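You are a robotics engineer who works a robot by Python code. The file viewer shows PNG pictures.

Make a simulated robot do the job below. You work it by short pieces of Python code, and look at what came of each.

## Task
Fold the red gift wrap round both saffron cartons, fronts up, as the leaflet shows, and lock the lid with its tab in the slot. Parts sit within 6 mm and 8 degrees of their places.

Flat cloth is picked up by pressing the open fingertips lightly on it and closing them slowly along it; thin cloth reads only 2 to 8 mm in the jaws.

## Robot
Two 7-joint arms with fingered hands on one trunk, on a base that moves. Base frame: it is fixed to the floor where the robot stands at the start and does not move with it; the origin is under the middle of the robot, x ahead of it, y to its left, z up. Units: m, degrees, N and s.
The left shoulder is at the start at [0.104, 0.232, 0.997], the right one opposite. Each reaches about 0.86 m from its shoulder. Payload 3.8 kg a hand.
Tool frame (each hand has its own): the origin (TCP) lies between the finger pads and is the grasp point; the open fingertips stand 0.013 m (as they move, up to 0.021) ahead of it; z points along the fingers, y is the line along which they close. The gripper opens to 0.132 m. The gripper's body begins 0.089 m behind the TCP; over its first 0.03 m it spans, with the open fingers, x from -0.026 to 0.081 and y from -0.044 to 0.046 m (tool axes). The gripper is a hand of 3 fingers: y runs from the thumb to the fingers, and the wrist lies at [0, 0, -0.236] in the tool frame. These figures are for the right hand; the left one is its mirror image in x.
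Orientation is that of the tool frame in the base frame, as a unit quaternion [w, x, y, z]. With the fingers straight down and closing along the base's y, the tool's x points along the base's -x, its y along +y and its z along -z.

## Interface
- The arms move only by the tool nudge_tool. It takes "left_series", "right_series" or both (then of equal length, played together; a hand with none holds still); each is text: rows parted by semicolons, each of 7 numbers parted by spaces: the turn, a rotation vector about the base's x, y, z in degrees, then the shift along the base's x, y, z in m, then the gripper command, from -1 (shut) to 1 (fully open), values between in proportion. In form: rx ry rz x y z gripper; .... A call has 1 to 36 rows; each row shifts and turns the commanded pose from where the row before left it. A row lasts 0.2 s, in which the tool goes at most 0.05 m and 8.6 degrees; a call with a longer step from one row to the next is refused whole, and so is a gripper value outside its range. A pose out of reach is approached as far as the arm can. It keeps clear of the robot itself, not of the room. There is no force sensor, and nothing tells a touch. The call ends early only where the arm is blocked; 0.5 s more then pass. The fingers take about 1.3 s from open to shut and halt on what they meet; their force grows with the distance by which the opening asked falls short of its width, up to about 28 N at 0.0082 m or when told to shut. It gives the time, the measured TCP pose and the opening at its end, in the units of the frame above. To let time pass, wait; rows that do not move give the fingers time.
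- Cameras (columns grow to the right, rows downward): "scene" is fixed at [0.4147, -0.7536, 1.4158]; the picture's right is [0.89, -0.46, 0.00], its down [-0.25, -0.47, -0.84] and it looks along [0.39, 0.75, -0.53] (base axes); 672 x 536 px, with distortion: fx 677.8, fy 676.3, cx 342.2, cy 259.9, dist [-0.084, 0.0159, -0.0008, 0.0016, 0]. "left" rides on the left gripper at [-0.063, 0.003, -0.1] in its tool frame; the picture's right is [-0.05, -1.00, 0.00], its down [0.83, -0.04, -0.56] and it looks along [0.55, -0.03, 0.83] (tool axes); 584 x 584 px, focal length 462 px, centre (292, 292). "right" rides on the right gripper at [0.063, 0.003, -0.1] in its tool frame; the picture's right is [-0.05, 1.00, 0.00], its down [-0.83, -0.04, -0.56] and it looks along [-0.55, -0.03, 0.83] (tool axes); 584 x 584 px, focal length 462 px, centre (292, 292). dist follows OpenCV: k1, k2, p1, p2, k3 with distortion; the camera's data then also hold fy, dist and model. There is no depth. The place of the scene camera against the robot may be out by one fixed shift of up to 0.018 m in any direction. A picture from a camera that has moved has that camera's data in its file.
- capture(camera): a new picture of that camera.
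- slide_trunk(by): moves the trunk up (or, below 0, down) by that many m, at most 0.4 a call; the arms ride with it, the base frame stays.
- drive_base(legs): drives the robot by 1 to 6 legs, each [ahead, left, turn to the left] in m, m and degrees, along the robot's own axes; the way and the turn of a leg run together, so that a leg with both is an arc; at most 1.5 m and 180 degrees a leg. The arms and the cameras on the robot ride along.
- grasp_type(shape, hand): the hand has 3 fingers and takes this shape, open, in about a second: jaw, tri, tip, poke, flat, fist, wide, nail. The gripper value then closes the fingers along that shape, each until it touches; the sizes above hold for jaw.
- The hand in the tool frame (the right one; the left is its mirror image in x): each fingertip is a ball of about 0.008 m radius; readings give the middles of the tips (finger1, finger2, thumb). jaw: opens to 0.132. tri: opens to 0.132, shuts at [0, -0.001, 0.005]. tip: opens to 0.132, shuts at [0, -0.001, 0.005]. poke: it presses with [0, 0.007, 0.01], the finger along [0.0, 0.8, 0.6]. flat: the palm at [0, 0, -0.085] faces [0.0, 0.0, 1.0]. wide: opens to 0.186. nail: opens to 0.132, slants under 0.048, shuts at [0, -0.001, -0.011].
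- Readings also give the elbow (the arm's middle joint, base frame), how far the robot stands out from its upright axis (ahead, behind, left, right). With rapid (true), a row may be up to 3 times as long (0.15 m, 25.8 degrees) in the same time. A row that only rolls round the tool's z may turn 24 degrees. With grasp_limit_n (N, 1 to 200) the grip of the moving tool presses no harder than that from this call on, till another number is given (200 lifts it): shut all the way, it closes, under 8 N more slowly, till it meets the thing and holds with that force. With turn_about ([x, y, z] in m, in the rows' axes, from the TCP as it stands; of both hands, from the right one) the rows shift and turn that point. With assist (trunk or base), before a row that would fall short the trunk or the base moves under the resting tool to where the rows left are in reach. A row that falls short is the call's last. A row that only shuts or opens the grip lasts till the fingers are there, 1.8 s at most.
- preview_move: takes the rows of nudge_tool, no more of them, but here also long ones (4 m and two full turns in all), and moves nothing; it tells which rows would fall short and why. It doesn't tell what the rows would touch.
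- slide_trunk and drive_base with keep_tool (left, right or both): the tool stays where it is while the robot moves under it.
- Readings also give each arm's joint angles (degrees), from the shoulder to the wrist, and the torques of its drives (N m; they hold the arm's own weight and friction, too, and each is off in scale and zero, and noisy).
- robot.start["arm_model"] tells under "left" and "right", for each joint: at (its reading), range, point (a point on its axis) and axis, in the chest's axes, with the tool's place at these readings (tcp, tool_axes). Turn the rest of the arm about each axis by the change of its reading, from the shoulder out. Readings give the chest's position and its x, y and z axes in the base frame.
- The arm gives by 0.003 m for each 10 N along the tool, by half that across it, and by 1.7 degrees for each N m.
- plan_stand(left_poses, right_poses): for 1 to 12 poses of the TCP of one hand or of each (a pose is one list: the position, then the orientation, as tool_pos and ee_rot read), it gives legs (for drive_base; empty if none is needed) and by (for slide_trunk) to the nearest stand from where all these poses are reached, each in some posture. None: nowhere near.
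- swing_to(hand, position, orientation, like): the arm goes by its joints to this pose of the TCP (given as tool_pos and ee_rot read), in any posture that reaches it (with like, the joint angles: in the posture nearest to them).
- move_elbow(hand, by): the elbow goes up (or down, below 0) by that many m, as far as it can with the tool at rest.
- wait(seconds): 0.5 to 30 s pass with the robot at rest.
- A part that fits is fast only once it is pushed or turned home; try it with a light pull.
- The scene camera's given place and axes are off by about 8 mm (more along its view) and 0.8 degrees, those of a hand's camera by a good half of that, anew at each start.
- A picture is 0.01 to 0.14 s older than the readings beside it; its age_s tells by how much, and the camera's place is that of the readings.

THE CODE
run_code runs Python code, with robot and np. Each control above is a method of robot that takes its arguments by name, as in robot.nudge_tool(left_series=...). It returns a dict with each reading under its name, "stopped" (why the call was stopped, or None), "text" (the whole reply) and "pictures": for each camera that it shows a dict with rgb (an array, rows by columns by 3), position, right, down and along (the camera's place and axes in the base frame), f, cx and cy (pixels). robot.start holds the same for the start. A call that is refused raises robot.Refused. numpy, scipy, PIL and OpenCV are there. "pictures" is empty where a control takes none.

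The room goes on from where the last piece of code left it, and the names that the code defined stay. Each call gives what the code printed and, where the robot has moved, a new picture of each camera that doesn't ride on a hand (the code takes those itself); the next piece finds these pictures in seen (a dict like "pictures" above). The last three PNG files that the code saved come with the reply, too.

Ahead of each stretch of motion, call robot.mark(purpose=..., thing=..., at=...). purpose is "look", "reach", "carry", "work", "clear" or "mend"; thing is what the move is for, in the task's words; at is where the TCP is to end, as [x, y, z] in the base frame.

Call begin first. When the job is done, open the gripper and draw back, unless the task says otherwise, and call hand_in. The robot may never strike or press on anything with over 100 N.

Request:
begin()

```text
The code runs in /workdir/runs/start0.
t: 0.0
left_tool_pos: [0.4785, 0.1657, 1.046]
left_ee_rot: [0.0, 0.0, 1.0, 0.0]
left_gripper_width: 0.1318
left_shape: jaw
left_fingertips: [[-0.0119, 0.0742, 0.0049], [0.0119, 0.0742, 0.0047], [-0.0002, -0.0753, 0.0035]]
left_joint angles: [145.9, 67.2, -68.4, 91.4, -62.1, 115.2, -25.1]
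left_joint torques: [18.43, 0.81, 4.35, -1.6, -0.08, -0.11, 0.01]
left_elbow: [0.3423, 0.3905, 1.1463]
right_tool_pos: [0.3885, -0.203, 1.1034]
right_ee_rot: [0.0, 0.0, 1.0, -0.001]
right_gripper_width: 0.1319
right_shape: jaw
right_fingertips: [[0.0121, 0.0741, 0.0051], [-0.0114, 0.0746, 0.0052], [-0.0005, -0.0754, 0.0039]]
right_joint angles: [169.2, 78.2, -85.5, 99.8, 133.8, -115.2, -23.9]
right_joint torques: [6.65, -3.28, 2.96, -2.67, 0.1, -0.07, -0.02]
right_elbow: [0.2633, -0.4336, 1.1942]
trunk travel left (down, up): [-0.282, 0.2]
robot x, y, heading: [-0.0016, 0.0003, -0.3]
stands out: [0.566, 0.293, 0.465, 0.499]
chest position: [0.0584, 0.0001, 0.9854]
chest axes: [[0.8334, 0.0, -0.5527], [0.0, 1.0, 0.0], [0.5527, 0.0, 0.8334]]
at 0 s; pictures: scene
```

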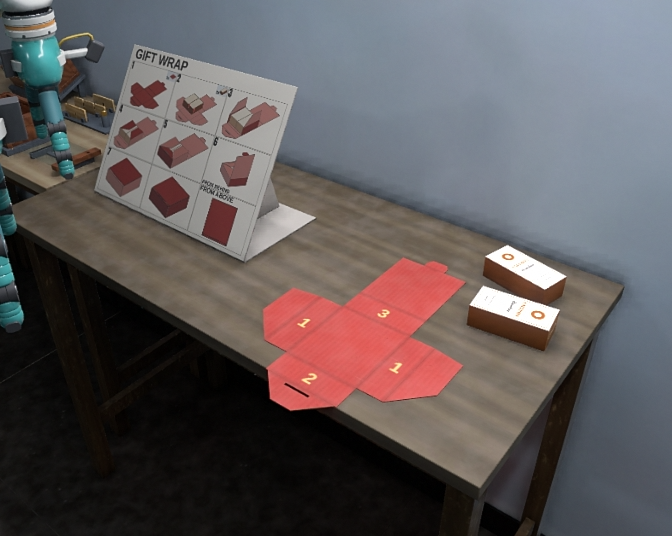

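```python
from PIL import Image
import cv2, json
print(robot.start.keys())
for k,v in robot.start.items():
    if k not in('pictures','text'): print(k, v)
P={}
for c in ['scene','left','right']:
    r=robot.capture(camera=c)
    p=r['pictures'][c]; P[c]=p
    print(c,{k:v for k,v in p.items() if k!='rgb'})
im=Image.fromarray(P['scene']['rgb'])
im.crop((85,35,315,270)).resize((1150,1175),Image.LANCZOS).save('leaf.png')
Image.fromarray(P['left']['rgb']).save('l.png')
Image.fromarray(P['right']['rgb']).save('r.png')
```

```text
dict_keys(['stopped', 'text', 't', 'left_tool_pos', 'left_ee_rot', 'left_gripper_width', 'left_shape', 'left_fingertips', 'left_joint angles', 'left_joint torques', 'left_elbow', 'right_tool_pos', 'right_ee_rot', 'right_gripper_width', 'right_shape', 'right_fingertips', 'right_joint angles', 'right_joint torques', 'right_elbow', 'trunk travel left (down, up)', 'robot x, y, heading', 'stands out', 'chest position', 'chest axes', 'pictures', 'arm_model'])
stopped None
t 0.0
left_tool_pos [0.4785, 0.1657, 1.046]
left_ee_rot [0.0, 0.0, 1.0, 0.0]
left_gripper_width 0.1318
left_shape jaw
left_fingertips [[-0.0119, 0.0742, 0.0049], [0.0119, 0.0742, 0.0047], [-0.0002, -0.0753, 0.0035]]
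left_joint angles [145.9, 67.2, -68.4, 91.4, -62.1, 115.2, -25.1]
left_joint torques [18.43, 0.81, 4.35, -1.6, -0.08, -0.11, 0.01]
left_elbow [0.3423, 0.3905, 1.1463]
right_tool_pos [0.3885, -0.203, 1.1034]
right_ee_rot [0.0, 0.0, 1.0, -0.001]
right_gripper_width 0.1319
right_shape jaw
right_fingertips [[0.0121, 0.0741, 0.0051], [-0.0114, 0.0746, 0.0052], [-0.0005, -0.0754, 0.0039]]
right_joint angles [169.2, 78.2, -85.5, 99.8, 133.8, -115.2, -23.9]
right_joint torques [6.65, -3.28, 2.96, -2.67, 0.1, -0.07, -0.02]
right_elbow [0.2633, -0.4336, 1.1942]
trunk travel left (down, up) [-0.282, 0.2]
robot x, y, heading [-0.0016, 0.0003, -0.3]
stands out [0.566, 0.293, 0.465, 0.499]
chest position [0.0584, 0.0001, 0.9854]
chest axes [[0.8334, 0.0, -0.5527], [0.0, 1.0, 0.0], [0.5527, 0.0, 0.8334]]
arm_model {'left': {'at': [145.88, 67.21, -68.35, 91.4, -62.07, 115.16, -25.08], 'range': [[-66.0, 170.0], [-23.0, 147.0], [-147.0, 147.0], [2.0, 144.0], [-164.0, 164.0], [-115.0, 115.0], [-172.0, 172.0]], 'point': [[0.02, 0.1739, 0.0], [0.0314, 0.2319, 0.0356], [0.0663, 0.2875, 0.1067], [0.1504, 0.3934, 0.2897], [0.1692, 0.3318, 0.3658], [0.1865, 0.1659, 0.4805], [0.2169, 0.1659, 0.4346]], 'axis': [[0.0, -0.9553, -0.2955], [-0.8279, -0.1658, 0.5358], [-0.3603, -0.5749, -0.7346], [0.9281, -0.1415, -0.3445], [-0.0853, 0.8197, -0.5664], [0.755, 0.4241, 0.5001], [-0.5522, 0.0, 0.8337]], 'slides': [False, False, False, False, False, False, False], 'tcp': [0.317, 0.1659, 0.2834], 'tool_axes': [[-0.8337, -0.0002, -0.5522], [-0.0002, 1.0, -0.0001], [0.5522, 0.0, -0.8337]]}, 'right': {'at': [169.23, 78.18, -85.55, 99.84, 133.83, -115.17, -23.88], 'range': [[-66.0, 170.0], [-23.0, 147.0], [-147.0, 147.0], [2.0, 144.0], [-164.0, 164.0], [-115.0, 115.0], [-172.0, 172.0]], 'point': [[0.02, -0.1739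, 0.0], [0.0238, -0.231, 0.0386], [0.0326, -0.2982, 0.1076], [0.0556, -0.4337, 0.2891], [0.0653, -0.3715, 0.3664], [0.0795, -0.204, 0.4792], [0.1099, -0.204, 0.4333]], 'axis': [[0.0, -0.9553, 0.2955], [0.9824, -0.0552, -0.1786], [0.0907, -0.6947, 0.7136], [-0.9921, -0.0006, 0.1254], [0.0699, 0.8274, 0.5572], [0.7622, -0.4047, 0.5052], [0.5527, 0.0006, -0.8334]], 'slides': [False, False, False, False, False, False, False], 'tcp': [0.2101, -0.2039, 0.2822], 'tool_axes': [[-0.8334, -0.0001, -0.5527], [-0.0004, 1.0, 0.0004], [0.5527, 0.0006, -0.8334]]}}
scene {'position': array([ 0.4147, -0.7536,  1.4158]), 'right': array([ 0.8873, -0.4613,  0.    ]), 'down': array([-0.2467, -0.4744, -0.845 ]), 'along': array([ 0.3898,  0.7498, -0.5347]), 'f': 677.8, 'cx': 342.2, 'cy': 259.9, 'fy': 676.3, 'dist': array([-0.084 ,  0.0159, -0.0008,  0.0016,  0.    ]), 'model': 'radial', 'age_s': 0.086}
left {'position': array([0.5413, 0.1685, 1.1461]), 'right': array([ 5.240e-02, -9.986e-01,  7.000e-04]), 'down': array([-0.8303, -0.0431,  0.5557]), 'along': array([-0.5549, -0.0297, -0.8314]), 'f': 461.7, 'cx': 292.0, 'cy': 292.0, 'age_s': 0.022}
right {'position': array([ 0.3263, -0.2012,  1.2051]), 'right': array([0.0521, 0.9987, 0.0011]), 'down': array([ 0.8304, -0.0439,  0.5555]), 'along': array([ 0.5547, -0.0281, -0.8315]), 'f': 461.7, 'cx': 292.0, 'cy': 292.0, 'age_s': 0.044}
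at 0 s; pictures: leaf.png, l.png, r.png
```

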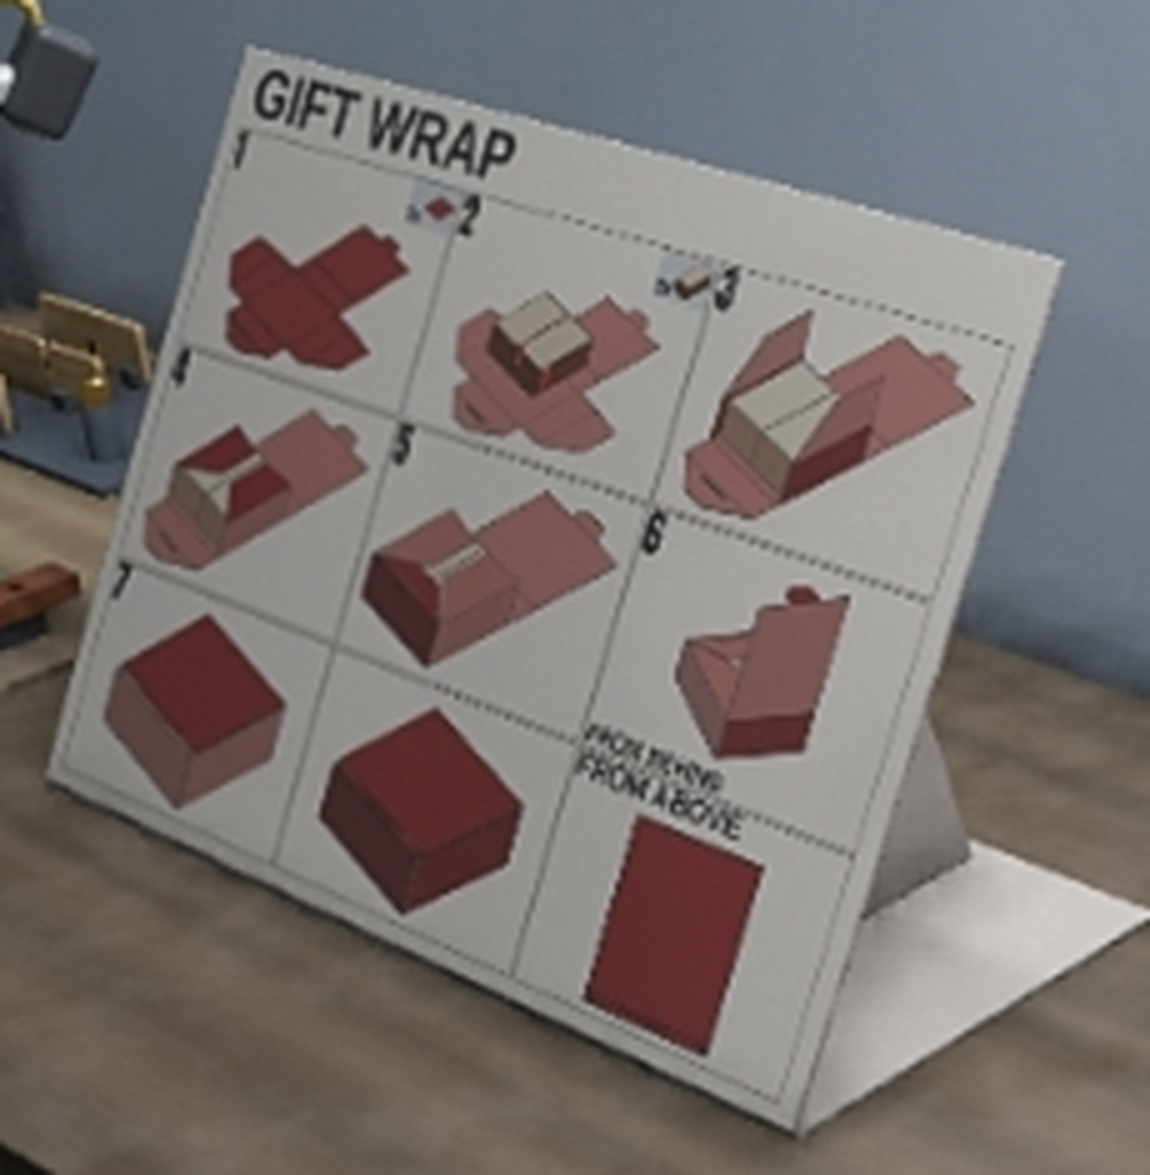

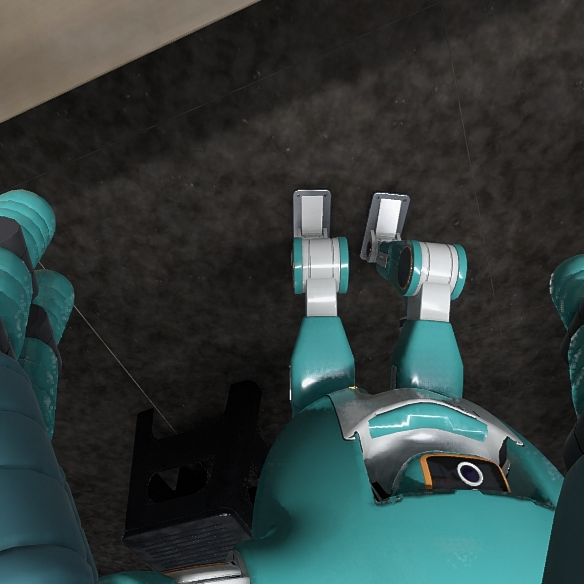

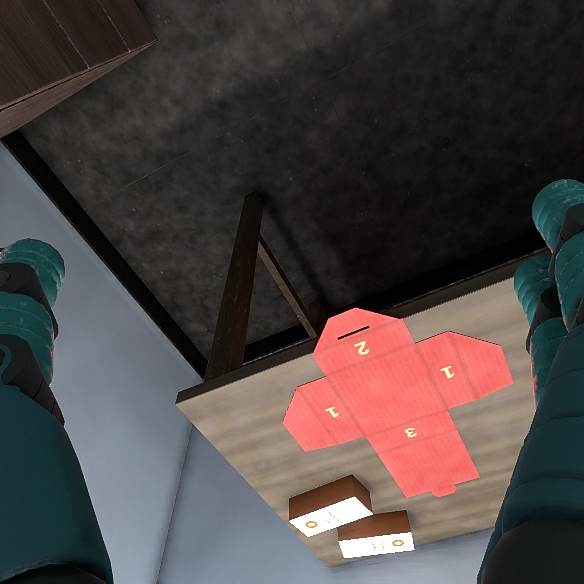

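```python
def crop(p,box,s,name,grid=10):
    from PIL import ImageDraw
    rgb=p['rgb'] if isinstance(p,dict) else p
    im=Image.fromarray(rgb).crop(box).resize(((box[2]-box[0])*s,(box[3]-box[1])*s),Image.BICUBIC)
    d=ImageDraw.Draw(im)
    if grid:
        for x in range((box[0]//grid+1)*grid,box[2],grid):
            X=(x+0.5-box[0])*s; d.line([X,0,X,8],fill=(255,255,0))
            if x%(2*grid)==0: d.text((X-8,10),str(x),fill=(255,255,0))
        for y in range((box[1]//grid+1)*grid,box[3],grid):
            Y=(y+0.5-box[1])*s; d.line([0,Y,8,Y],fill=(255,255,0))
            if y%(2*grid)==0: d.text((10,Y-5),str(y),fill=(255,255,0))
    im.save(name)
crop(P['scene'],(250,235,480,425),6,'a.png')
crop(P['scene'],(455,230,585,360),8,'b.png')
crop(P['right'],(270,295,525,570),5,'c.png')
```

```text
at 0 s; pictures: a.png, b.png, c.png
```

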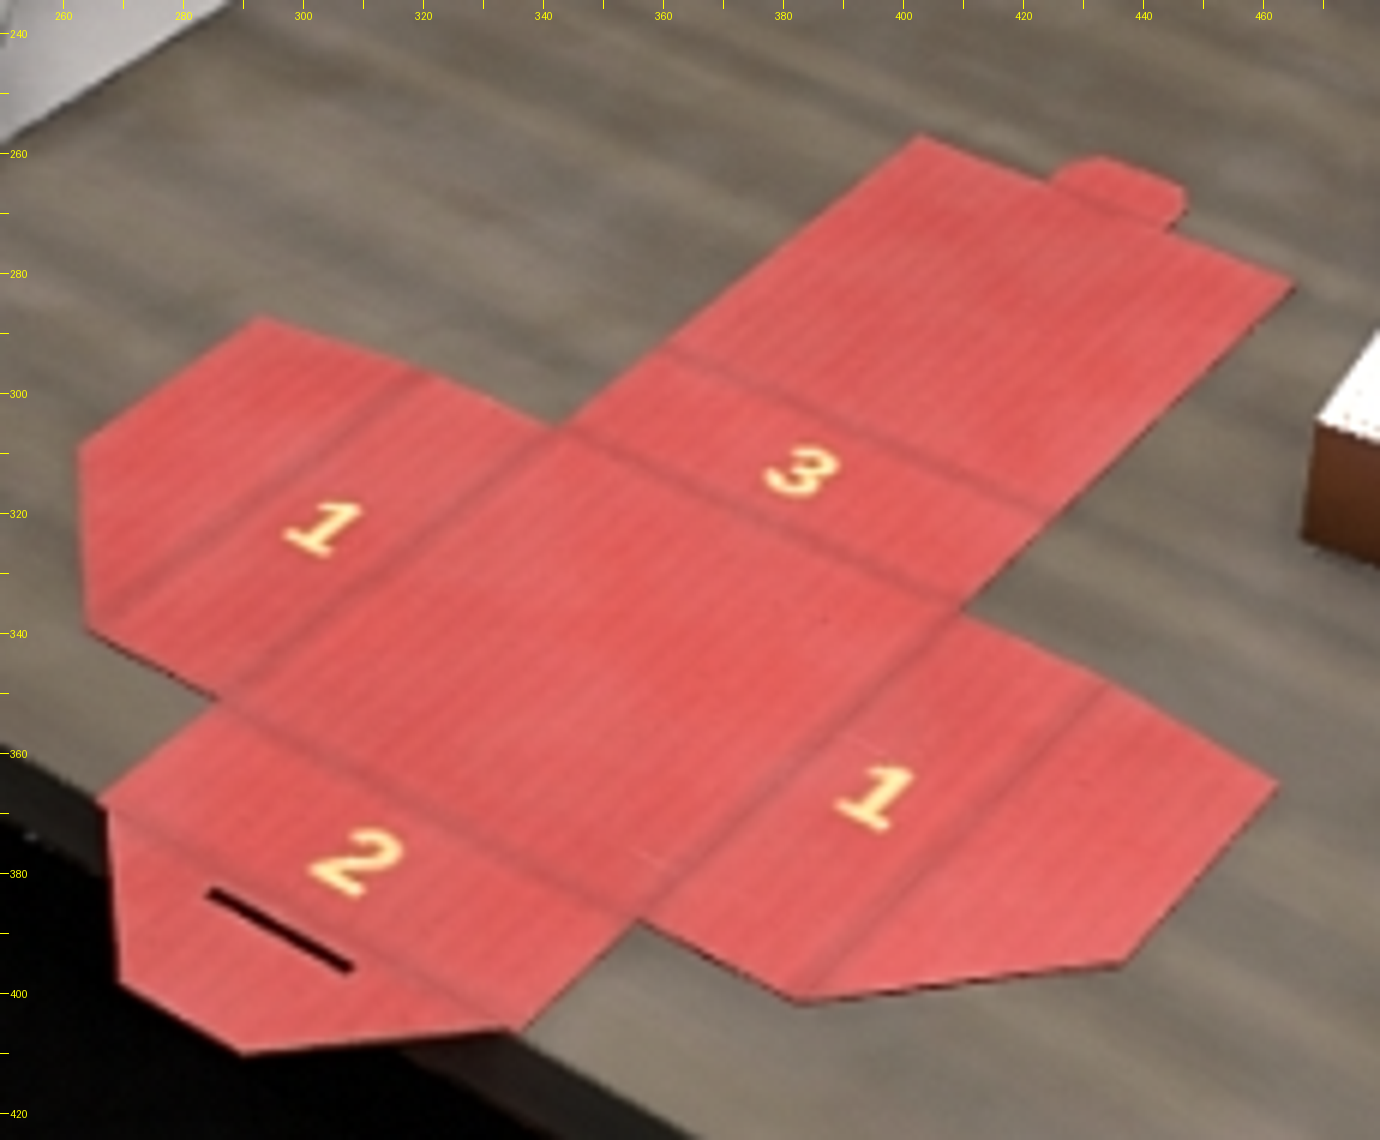

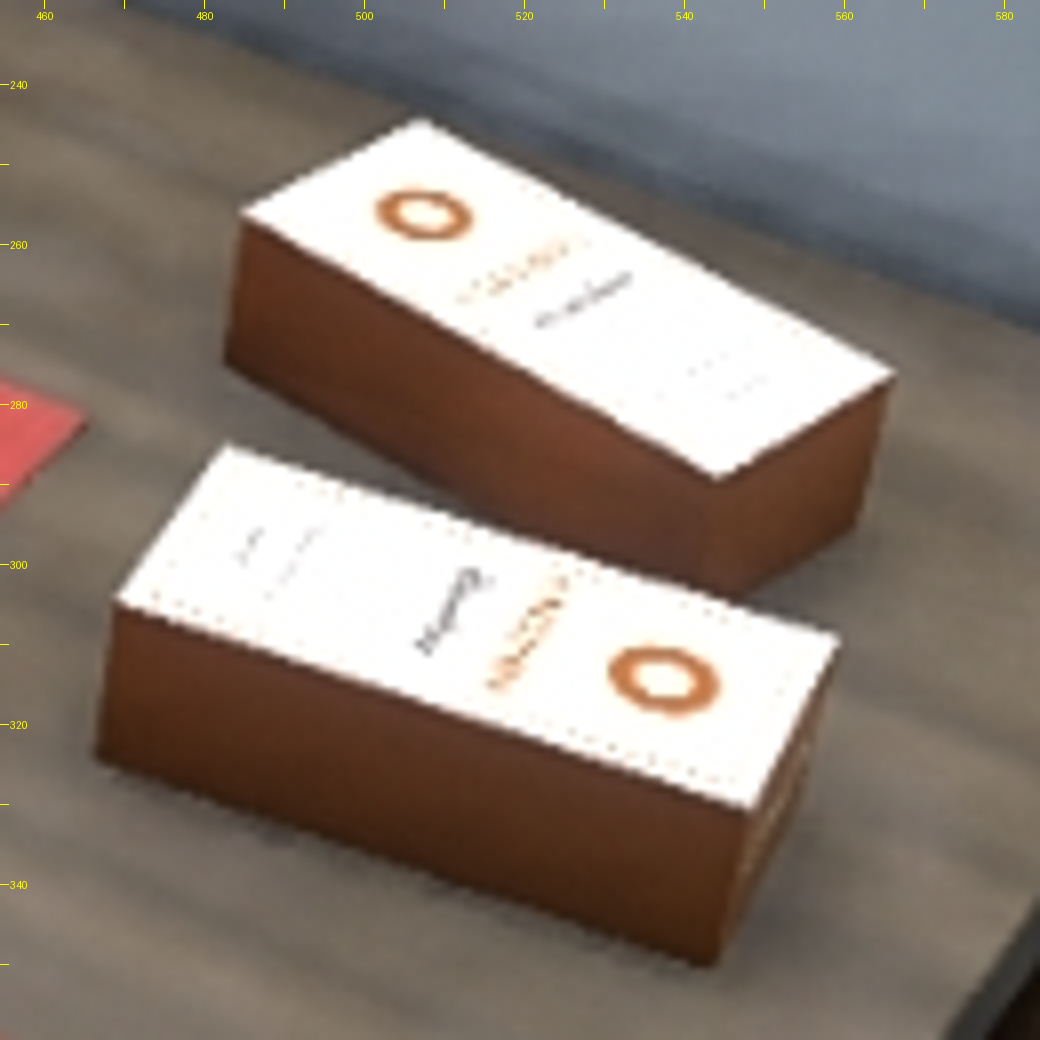

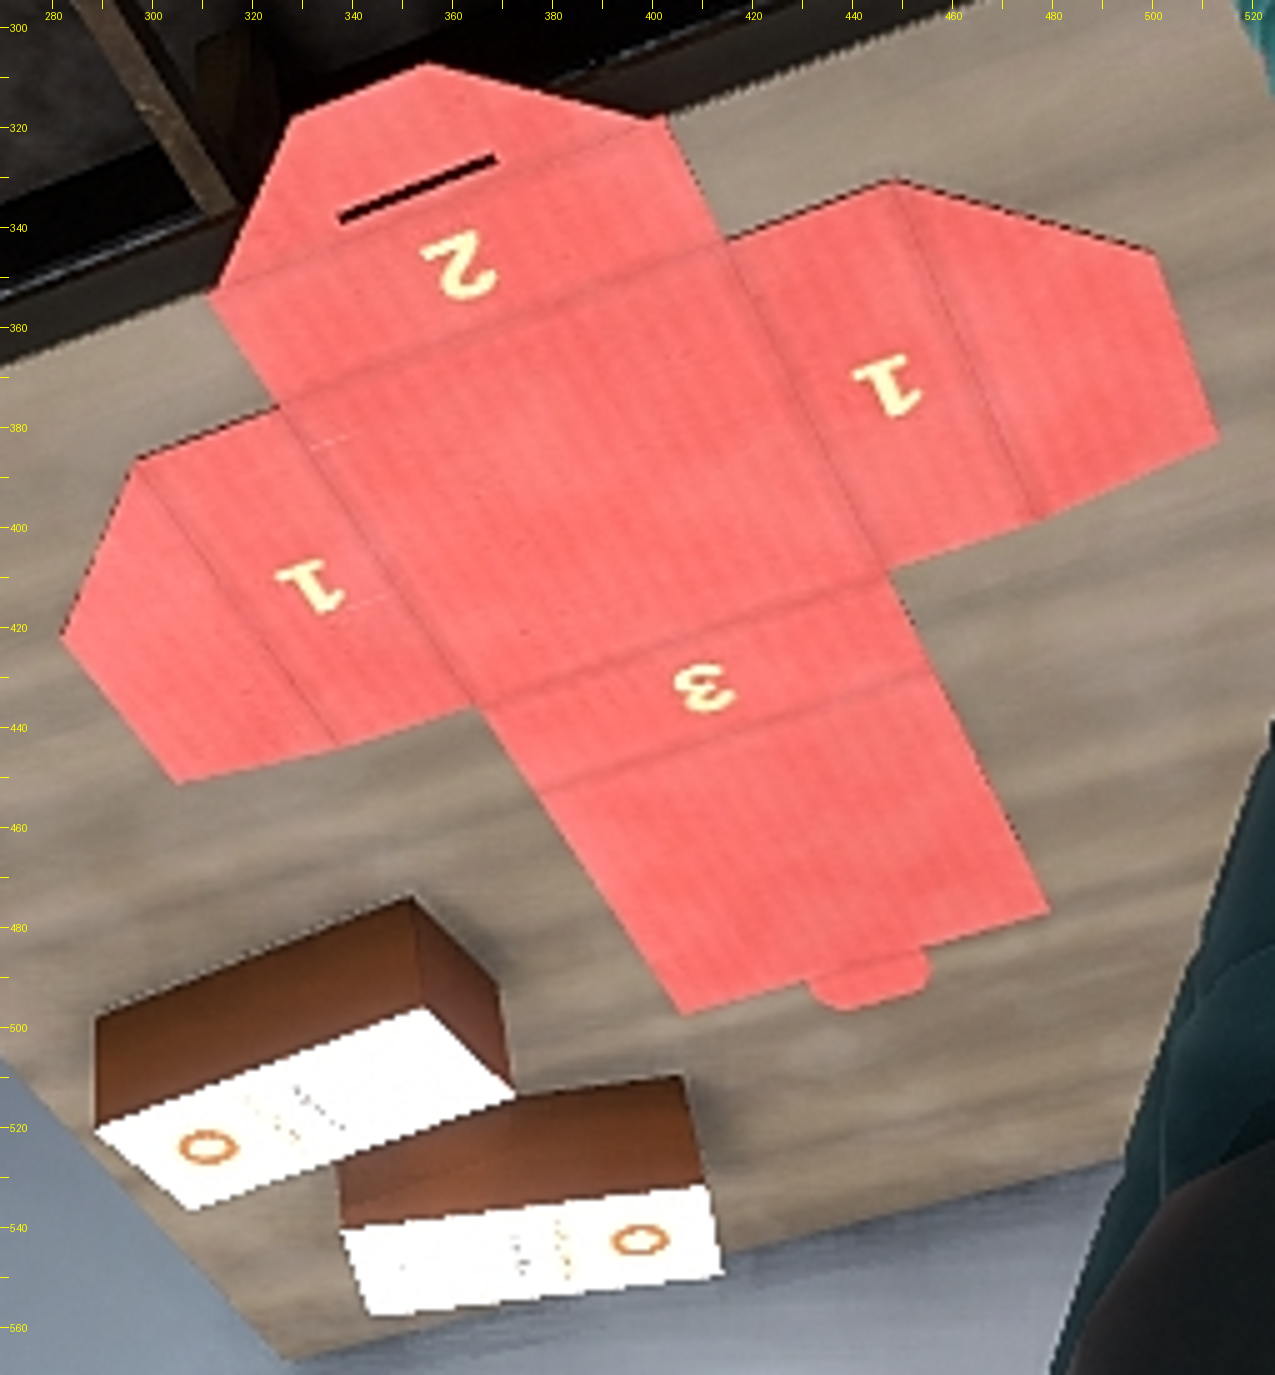

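```python
def ray(p,uv):
    u,v=uv
    if 'dist' in p and p['dist'] is not None:
        K=np.array([[p['f'],0,p['cx']],[0,p.get('fy',p['f']),p['cy']],[0,0,1]])
        x,y=cv2.undistortPoints(np.array([[[u,v]]],float),K,np.array(p['dist'],float))[0,0]
    else:
        x,y=(u-p['cx'])/p['f'],(v-p['cy'])/p['f']
    d=x*np.array(p['right'])+y*np.array(p['down'])+np.array(p['along'])
    return np.array(p['position'],float),d/np.linalg.norm(d)
def proj(p,X):
    X=np.atleast_2d(X)-np.array(p['position'])
    c=np.stack([X@p['right'],X@p['down'],X@p['along']],1)
    x,y=c[:,0]/c[:,2],c[:,1]/c[:,2]
    if 'dist' in p and p['dist'] is not None:
        k1,k2,p1,p2,k3=p['dist']; r2=x*x+y*y; g=1+k1*r2+k2*r2*r2+k3*r2**3
        x,y=x*g+2*p1*x*y+p2*(r2+2*x*x), y*g+p1*(r2+2*y*y)+2*p2*x*y
    return np.stack([p['f']*x+p['cx'],p.get('fy',p['f'])*y+p['cy']],1)
def tri(obs):
    A=np.zeros((3,3));b=np.zeros(3);R=[]
    for p,uv in obs:
        o,d=ray(p,uv);M=np.eye(3)-np.outer(d,d);A+=M;b+=M@o;R.append((o,M))
    X=np.linalg.solve(A,b)
    return X,[np.linalg.norm(M@(X-o)) for o,M in R]
def onz(p,uv,z):
    o,d=ray(p,uv);return o+d*(z-o[2])/d[2]
def un(xy,box,s): return (xy[0]/s+box[0]-0.5,xy[1]/s+box[1]-0.5)
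W={'bFL':((218,700),(727,240)),'bFR':((638,918),(282,405)),'bBL':((556,427),(888,570)),'bBR':((960,610),(478,707)),
'lidL':((920,133),(1050,911)),'lidR':((1296,286),(683,1015)),'LtB':((262,316),(1219,440)),'LtF':((78,446),(1156,254)),'LcF':((86,629),(895,180)),
'RtB':((1279,785),(178,784)),'RtF':((1124,963),(60,636)),'RcF':((800,1003),(135,460)),'FcL':((96,797),(665,115)),'FcR':((522,1033),(208,295)),
'FtL':((119,983),(430,62)),'FtR':((243,1055),(292,118)),'sL':((209,892),(496,158)),'sR':((353,969),(339,220)),
'BcL':((664,343),(936,668)),'BcR':((1056,515),(541,795)),'LcB':((428,371),(1042,520)),'RcB':((1112,683),(341,746)),
'tabL':((1050,180),(920,948)),'tabR':((1165,231),(806,981))}
C={'A_nl':((113,600),(424,1007)),'A_nr':((752,808),(95,1129)),'A_fr':((840,638),(191,1211)),'A_fl':((228,443),(517,1096)),'A_nlb':((96,757),(413,896)),'A_nrb':((712,968),(96,1018)),
'B_nl':((240,212),(707,1184)),'B_nr':((717,480),(340,1231)),'B_fr':((896,374),(371,1316)),'B_fl':((421,118),(724,1274)),'B_nlb':((224,362),(683,1076))}
OBS={}
for k,(a,b) in W.items(): OBS[k]=[(P['scene'],un(a,(250,235),6)),(P['right'],un(b,(270,295),5))]
for k,(a,b) in C.items(): OBS[k]=[(P['scene'],un(a,(455,230),8)),(P['right'],un(b,(270,295),5))]
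np.set_printoptions(precision=4,suppress=True,linewidth=160)
T={}
for k,o in OBS.items():
    X,e=tri(o);T[k]=X;print(k,X,np.round(e,4))
```

```text
bFL [ 0.6757 -0.0772  0.8044] [0.0052 0.0052]
bFR [ 0.7311 -0.1781  0.7955] [0.0058 0.0058]
bBL [ 0.7909 -0.0239  0.805 ] [0.0085 0.0085]
bBR [ 0.847  -0.1253  0.7979] [0.0083 0.0083]
lidL [0.9403 0.0443 0.8069] [0.012 0.012]
lidR [ 0.9961 -0.0561  0.7998] [0.0109 0.0109]
LtB [0.7419 0.0464 0.8117] [0.0083 0.0083]
LtF [0.6795 0.0178 0.8122] [0.0064 0.0064]
LcF [ 0.6571 -0.0429  0.8078] [0.005 0.005]
RtB [ 0.881  -0.2082  0.7934] [0.008 0.008]
RtF [ 0.8184 -0.2378  0.7918] [0.0074 0.0074]
RcF [ 0.7506 -0.2151  0.7929] [0.0059 0.0059]
FcL [ 0.6385 -0.0946  0.8044] [0.0045 0.0045]
FcR [ 0.694  -0.1956  0.7944] [0.0046 0.0046]
FtL [ 0.6231 -0.1462  0.8   ] [0.0031 0.0031]
FtR [ 0.6387 -0.176   0.7976] [0.0033 0.0033]
sL [ 0.6505 -0.1306  0.8008] [0.0039 0.0039]
sR [ 0.6689 -0.1652  0.7986] [0.0043 0.0043]
BcL [ 0.8322 -0.0048  0.8041] [0.0097 0.0097]
BcR [ 0.8872 -0.1057  0.7978] [0.0092 0.0092]
LcB [0.7724 0.0112 0.8066] [0.0082 0.0082]
RcB [ 0.866  -0.1621  0.7948] [0.0086 0.0086]
tabL [0.9614 0.0108 0.804 ] [0.0123 0.0123]
tabR [ 0.9781 -0.0209  0.8017] [0.0114 0.0114]
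A_nl [ 0.9357 -0.1408  0.8318] [0.0102 0.0102]
A_nr [ 1.0015 -0.2374  0.8268] [0.0105 0.0105]
A_fr [ 1.0468 -0.2098  0.8288] [0.0112 0.0112]
A_fl [ 0.9835 -0.112   0.832 ] [0.0114 0.0114]
A_nlb [ 0.9367 -0.1401  0.7955] [0.01 0.01]
A_nrb [ 0.9999 -0.2373  0.7917] [0.0103 0.0103]
B_nl [ 1.0323 -0.052   0.8344] [0.0126 0.0126]
B_nr [ 1.0585 -0.1635  0.8306] [0.0117 0.0117]
B_fr [ 1.1133 -0.1529  0.8303] [0.0124 0.0124]
B_fl [ 1.0869 -0.0413  0.8345] [0.0134 0.0134]
B_nlb [ 1.0327 -0.0523  0.799 ] [0.0122 0.0122]
at 0 s; pictures: none, as the robot has not moved
```

```python
from scipy.optimize import least_squares
from scipy.spatial.transform import Rotation as Rot
def corr(p,c):
    M=np.stack([p['right'],p['down'],p['along']],1)
    U,_,Vt=np.linalg.svd(M);M=U@Vt
    M2=M@Rot.from_rotvec(c[3:]).as_matrix()
    q=dict(p);q['position']=np.array(p['position'])+M@c[:3];q['right'],q['down'],q['along']=M2.T
    return q
keys=list(OBS)
def res(x):
    cs,cr,z=x[:6],x[6:12],x[12];X=x[13:].reshape(-1,3)
    ps,pr=corr(P['scene'],cs),corr(P['right'],cr)
    r=[cs[:3]/0.010,cs[3:]/np.radians(0.6),cr[:3]/0.003,cr[3:]/np.radians(0.35)]
    r.append(((proj(ps,X)-np.array([OBS[k][0][1] for k in keys]))/0.4).ravel())
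    r.append(((proj(pr,X)-np.array([OBS[k][1][1] for k in keys]))/0.4).ravel())
    r.append([(X[i,2]-z)/0.0003 for i,k in enumerate(keys) if k[0]=='b'])
    r.append([(X[i,2]-z+0.001)/0.0005 for i,k in enumerate(keys) if k.endswith('b') and k[1]=='_'])
    tops=[i for i,k in enumerate(keys) if k[1]=='_' and not k.endswith('b')]
    r.append((X[tops,2]-X[tops,2].mean())/0.0003)
    return np.concatenate(r)
x0=np.concatenate([np.zeros(12),[0.8],np.array([T[k] for k in keys]).ravel()])
s=least_squares(res,x0);x=s.x
print(s.cost,x[:3],np.degrees(x[3:6]),x[6:9],np.degrees(x[9:12]),x[12])
cov=np.linalg.inv(s.jac.T@s.jac);print(np.sqrt(np.diag(cov))[:16])
T=dict(zip(keys,x[13:].reshape(-1,3)))
O=np.mean([T[k] for k in ['bFL','bFR','bBL','bBR']],0)
ud=(T['lidL']+T['lidR']-T['FcL']-T['FcR']);yaw=np.arctan2(ud[1],ud[0]);print(O,np.degrees(yaw))
Rw=Rot.from_euler('z',yaw).as_matrix()
for k in keys: print(k,np.round((T[k]-O)@Rw*1000,1))
CS,CR=x[:6],x[6:12]
ps=corr(P['scene'],CS)
for n,uv in dict(FR=(481,489),BR=(624,286),FL=(14,226),leafR=(245,261),leafL=(95,190),leafB=(316,217)).items(): print(n,(onz(ps,uv,x[12]-0.001)-O)@Rw)
```

```text
11.454508861541234 [0.0091 0.0084 0.0077] [-0.8736  0.9934  0.3462] [ 0.0002 -0.0001 -0.0013] [-0.1347  0.2059 -0.1593] 0.7580376949067713
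[0.0071 0.0055 0.0086 0.0043 0.0064 0.004  0.003  0.0029 0.0029 0.0039 0.0049 0.0046 0.0096 0.0083 0.0059 0.0096]
[ 0.7985 -0.0906  0.758 ] 24.804665488528137
bFL [-68.4  62.2   0. ]
bFR [-68.4 -62.1  -0.1]
bBL [68.3 62.4  0. ]
bBR [ 68.6 -62.5   0. ]
lidL [244.6  61.5   1.4]
lidR [245.1 -62.1  -0.1]
LtB [ 59.8 156.5   0.5]
LtF [-14.1 157.    0.6]
LcF [-68.  105.4   0.4]
RtB [  59.  -157.1    0. ]
RtF [ -15.  -157.7   -0.4]
RcF [ -68.  -106.2   -0.8]
FcL [-113.1   61.8    0.5]
FcR [-111.9  -62.5   -1. ]
FtL [-154.4   17.5    0. ]
FtR [-154.6  -18.8    0.2]
sL [-120.2   20.5    0.2]
sR [-120.5  -21.8    0.9]
BcL [117.   62.4  -1. ]
BcR [116.5 -61.5  -0.6]
LcB [ 69.4 106.1  -1. ]
RcB [  67.8 -106.4   -1.1]
tabL [247.   18.8   0.3]
tabR [246.2 -19.7   0. ]
A_nl [ 144.4 -116.8   37.6]
A_nr [ 157.9 -237.5   37.5]
A_fr [ 215.5 -231.5   37.6]
A_fl [ 203.4 -110.4   37.5]
A_nlb [ 146.  -116.6   -1. ]
A_nrb [ 158.1 -237.    -0.9]
B_nl [280.4 -74.3  37.6]
B_nr [ 249.8 -192.7   37.6]
B_fr [ 306.5 -206.9   37.5]
B_fl [337.6 -88.4  37.5]
B_nlb [282.1 -74.8  -1. ]
FR [-0.1176 -0.2768 -0.001 ]
BR [ 0.3956 -0.2814 -0.001 ]
FL [-0.1101  0.7184 -0.001 ]
leafR [ 0.0708  0.2756 -0.001 ]
leafL [ 0.0779  0.7167 -0.001 ]
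leafB [ 0.2669  0.2737 -0.001 ]
at 0 s; pictures: none, as the robot has not moved
```

```python
pr=corr(P['right'],CR)
def wf(X): return (np.array(X)-O)@Rw
for n,uv in dict(w1=(5,143),w2=(100,262),w3=(200,378),cab=(157,41),cab2=(0,138),leg=(255,192)).items(): print(n,wf(onz(pr,uv,0)), onz(pr,uv,0))
print('robot',wf([0,0,0]))
for n,uv in dict(t1=(262,0),t2=(0,122)).items(): print(n,wf(onz(P['left'],uv,0.757)))
for n,uv in dict(st=(260,385),st2=(140,410),foot=(312,192),foot2=(392,195)).items(): print(n,onz(P['left'],uv,0.0))
for n,uv in dict(leg=(100,474)).items(): print(n,wf(onz(ps,uv,0)))
print(robot.start['text'][:3000])
Image.fromarray(P['scene']['rgb']).resize((1344,1072),Image.BICUBIC).point(lambda v:int(255*(v/255)**0.6)).save('a.png')
Image.fromarray(P['right']['rgb']).resize((1168,1168),Image.BICUBIC).point(lambda v:int(255*(v/255)**0.6)).rotate(180).save('b.png')
```

```text
w1 [-0.511  -0.7157 -0.758 ] [ 0.6349 -0.9547  0.    ]
w2 [-0.121  -0.7354 -0.758 ] [ 0.9972 -0.809   0.    ]
w3 [ 0.4204 -0.7386 -0.758 ] [ 1.49   -0.5847  0.    ]
cab [-0.5181 -0.227  -0.758 ] [ 0.4235 -0.514   0.    ]
cab2 [-0.5262 -0.7173 -0.758 ] [ 0.6218 -0.9625  0.    ]
leg [-0.0968 -0.2106 -0.758 ] [ 0.799  -0.3224  0.    ]
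robot [-0.6869  0.4173 -0.758 ]
t1 [-0.1261  0.3664 -0.001 ]
t2 [-0.1237  0.5981 -0.001 ]
st [-0.6148  0.2176  0.    ]
st2 [-0.7623  0.6472  0.    ]
foot [0.0924 0.0919 0.    ]
foot2 [ 0.0951 -0.1179  0.    ]
leg [-0.0836  0.7259 -0.758 ]
t: 0.0
left_tool_pos: [0.4785, 0.1657, 1.046]
left_ee_rot: [0.0, 0.0, 1.0, 0.0]
left_gripper_width: 0.1318
left_shape: jaw
left_fingertips: [[-0.0119, 0.0742, 0.0049], [0.0119, 0.0742, 0.0047], [-0.0002, -0.0753, 0.0035]]
left_joint angles: [145.9, 67.2, -68.4, 91.4, -62.1, 115.2, -25.1]
left_joint torques: [18.43, 0.81, 4.35, -1.6, -0.08, -0.11, 0.01]
left_elbow: [0.3423, 0.3905, 1.1463]
right_tool_pos: [0.3885, -0.203, 1.1034]
right_ee_rot: [0.0, 0.0, 1.0, -0.001]
right_gripper_width: 0.1319
right_shape: jaw
right_fingertips: [[0.0121, 0.0741, 0.0051], [-0.0114, 0.0746, 0.0052], [-0.0005, -0.0754, 0.0039]]
right_joint angles: [169.2, 78.2, -85.5, 99.8, 133.8, -115.2, -23.9]
right_joint torques: [6.65, -3.28, 2.96, -2.67, 0.1, -0.07, -0.02]
right_elbow: [0.2633, -0.4336, 1.1942]
trunk travel left (down, up): [-0.282, 0.2]
robot x, y, heading: [-0.0016, 0.0003, -0.3]
stands out: [0.566, 0.293, 0.465, 0.499]
chest position: [0.0584, 0.0001, 0.9854]
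chest axes: [[0.8334, 0.0, -0.5527], [0.0, 1.0, 0.0], [0.5527, 0.0, 0.8334]]
at 0 s; pictures: a.png, b.png
```

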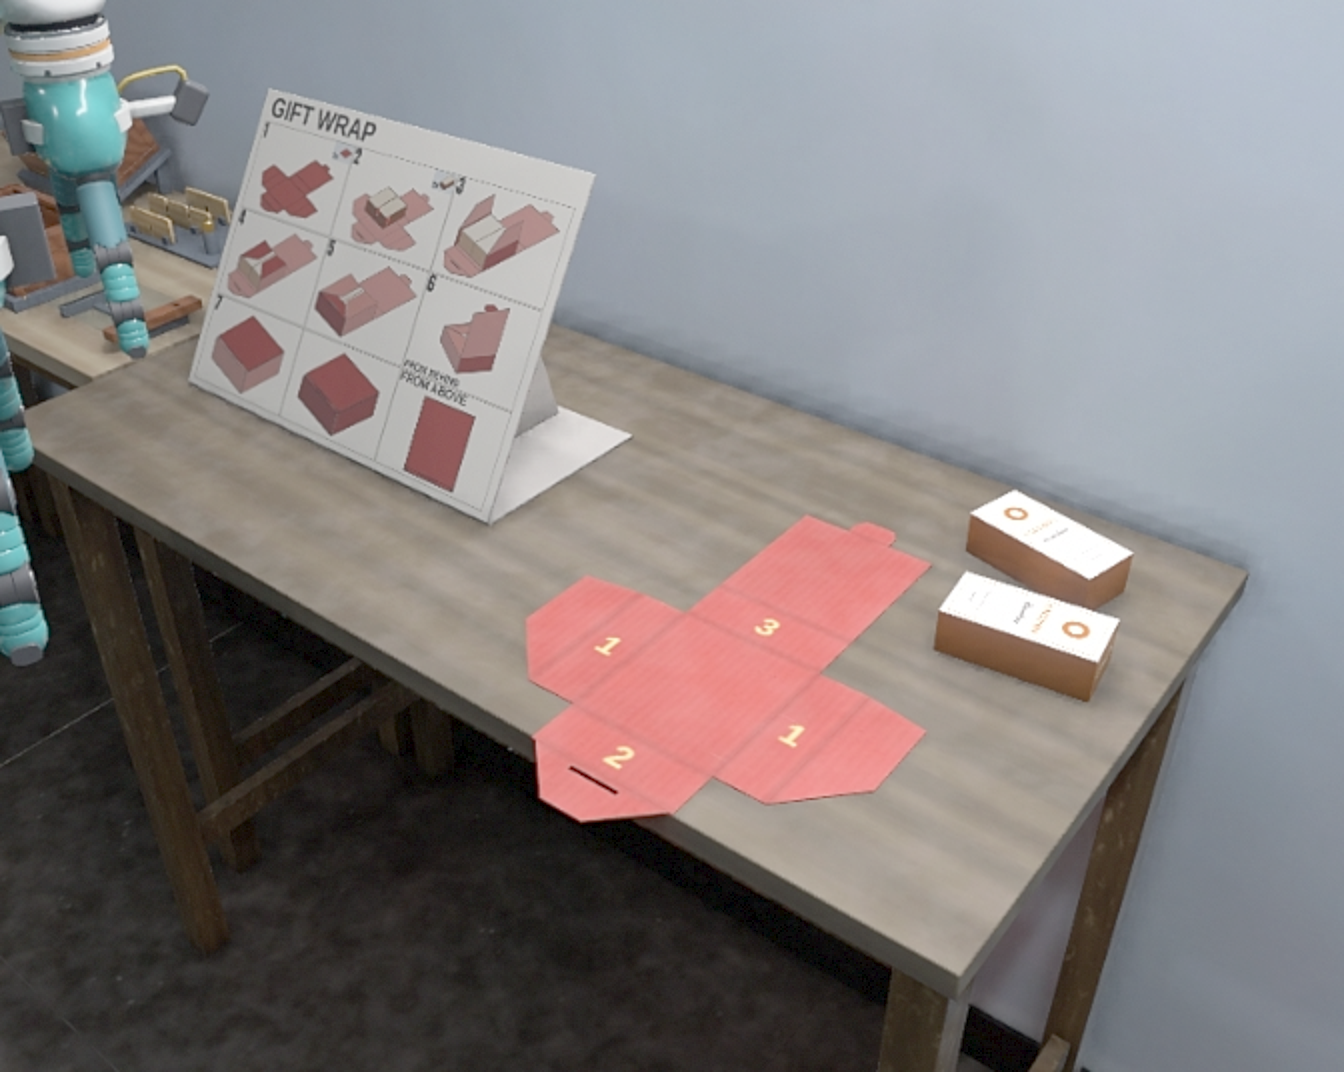

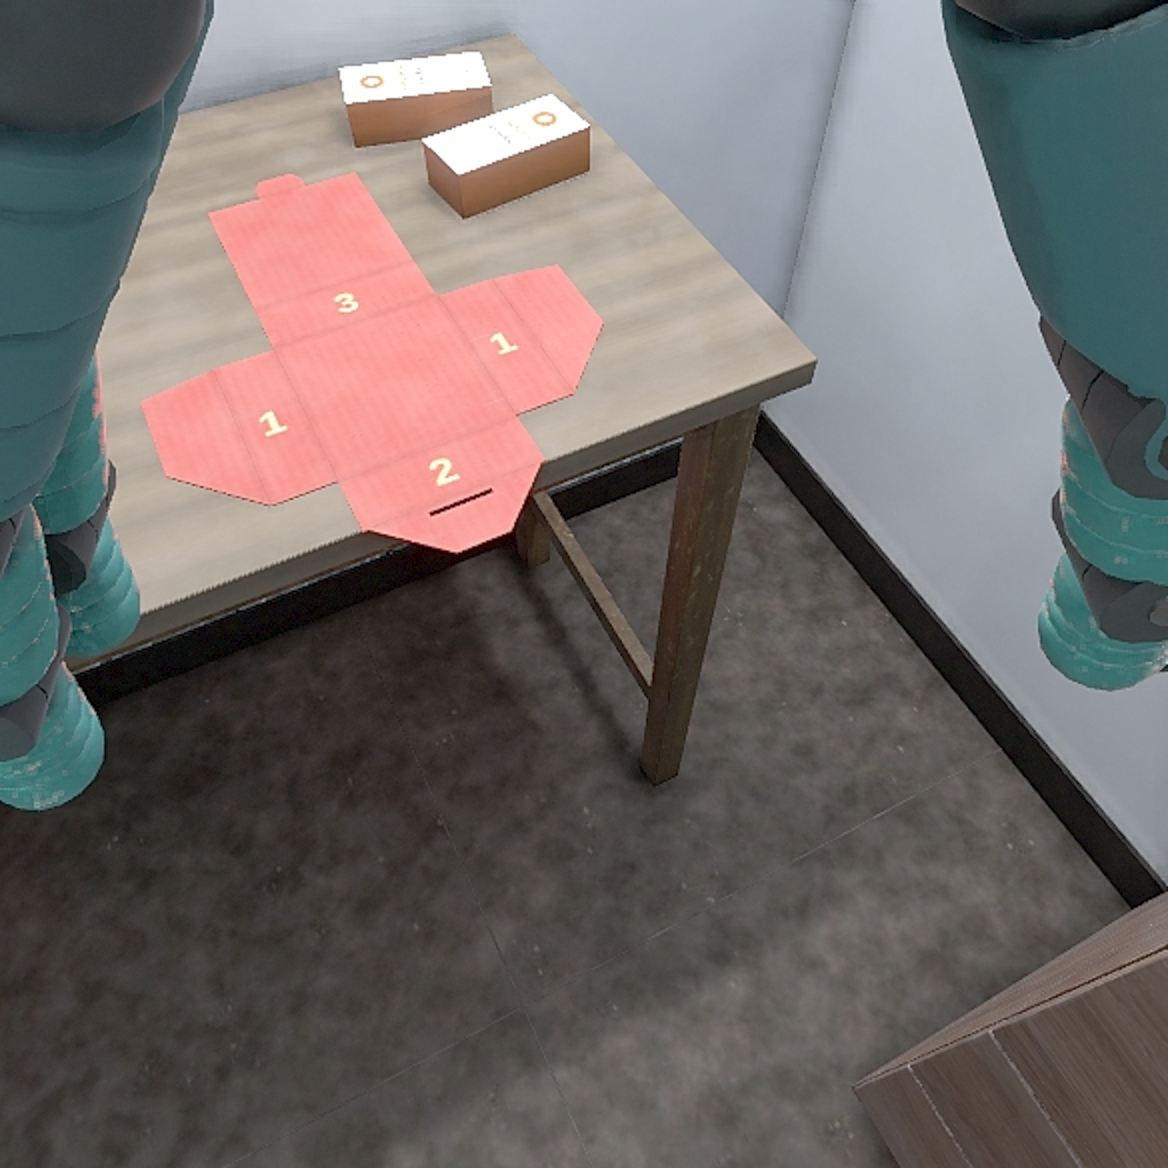

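```python
g=lambda rgb:(255*(rgb/255.)**0.7).astype(np.uint8)
crop(g(P['scene']['rgb']),(0,0,120,190),6,'a.png',0)
crop(g(P['scene']['rgb']),(0,200,60,345),8,'b.png',0)
# rectified leaflet
src=np.float32([[134.3,43.5],[297.3,87],[245,261.5],[94.3,190]])
Hm=cv2.getPerspectiveTransform(src,np.float32([[0,0],[1400,0],[1400,1050],[0,1050]]))
Image.fromarray(cv2.warpPerspective(P['scene']['rgb'],Hm,(1400,1050),flags=cv2.INTER_LANCZOS4)).save('c.png')
```

```text
at 0 s; pictures: a.png, b.png, c.png
```

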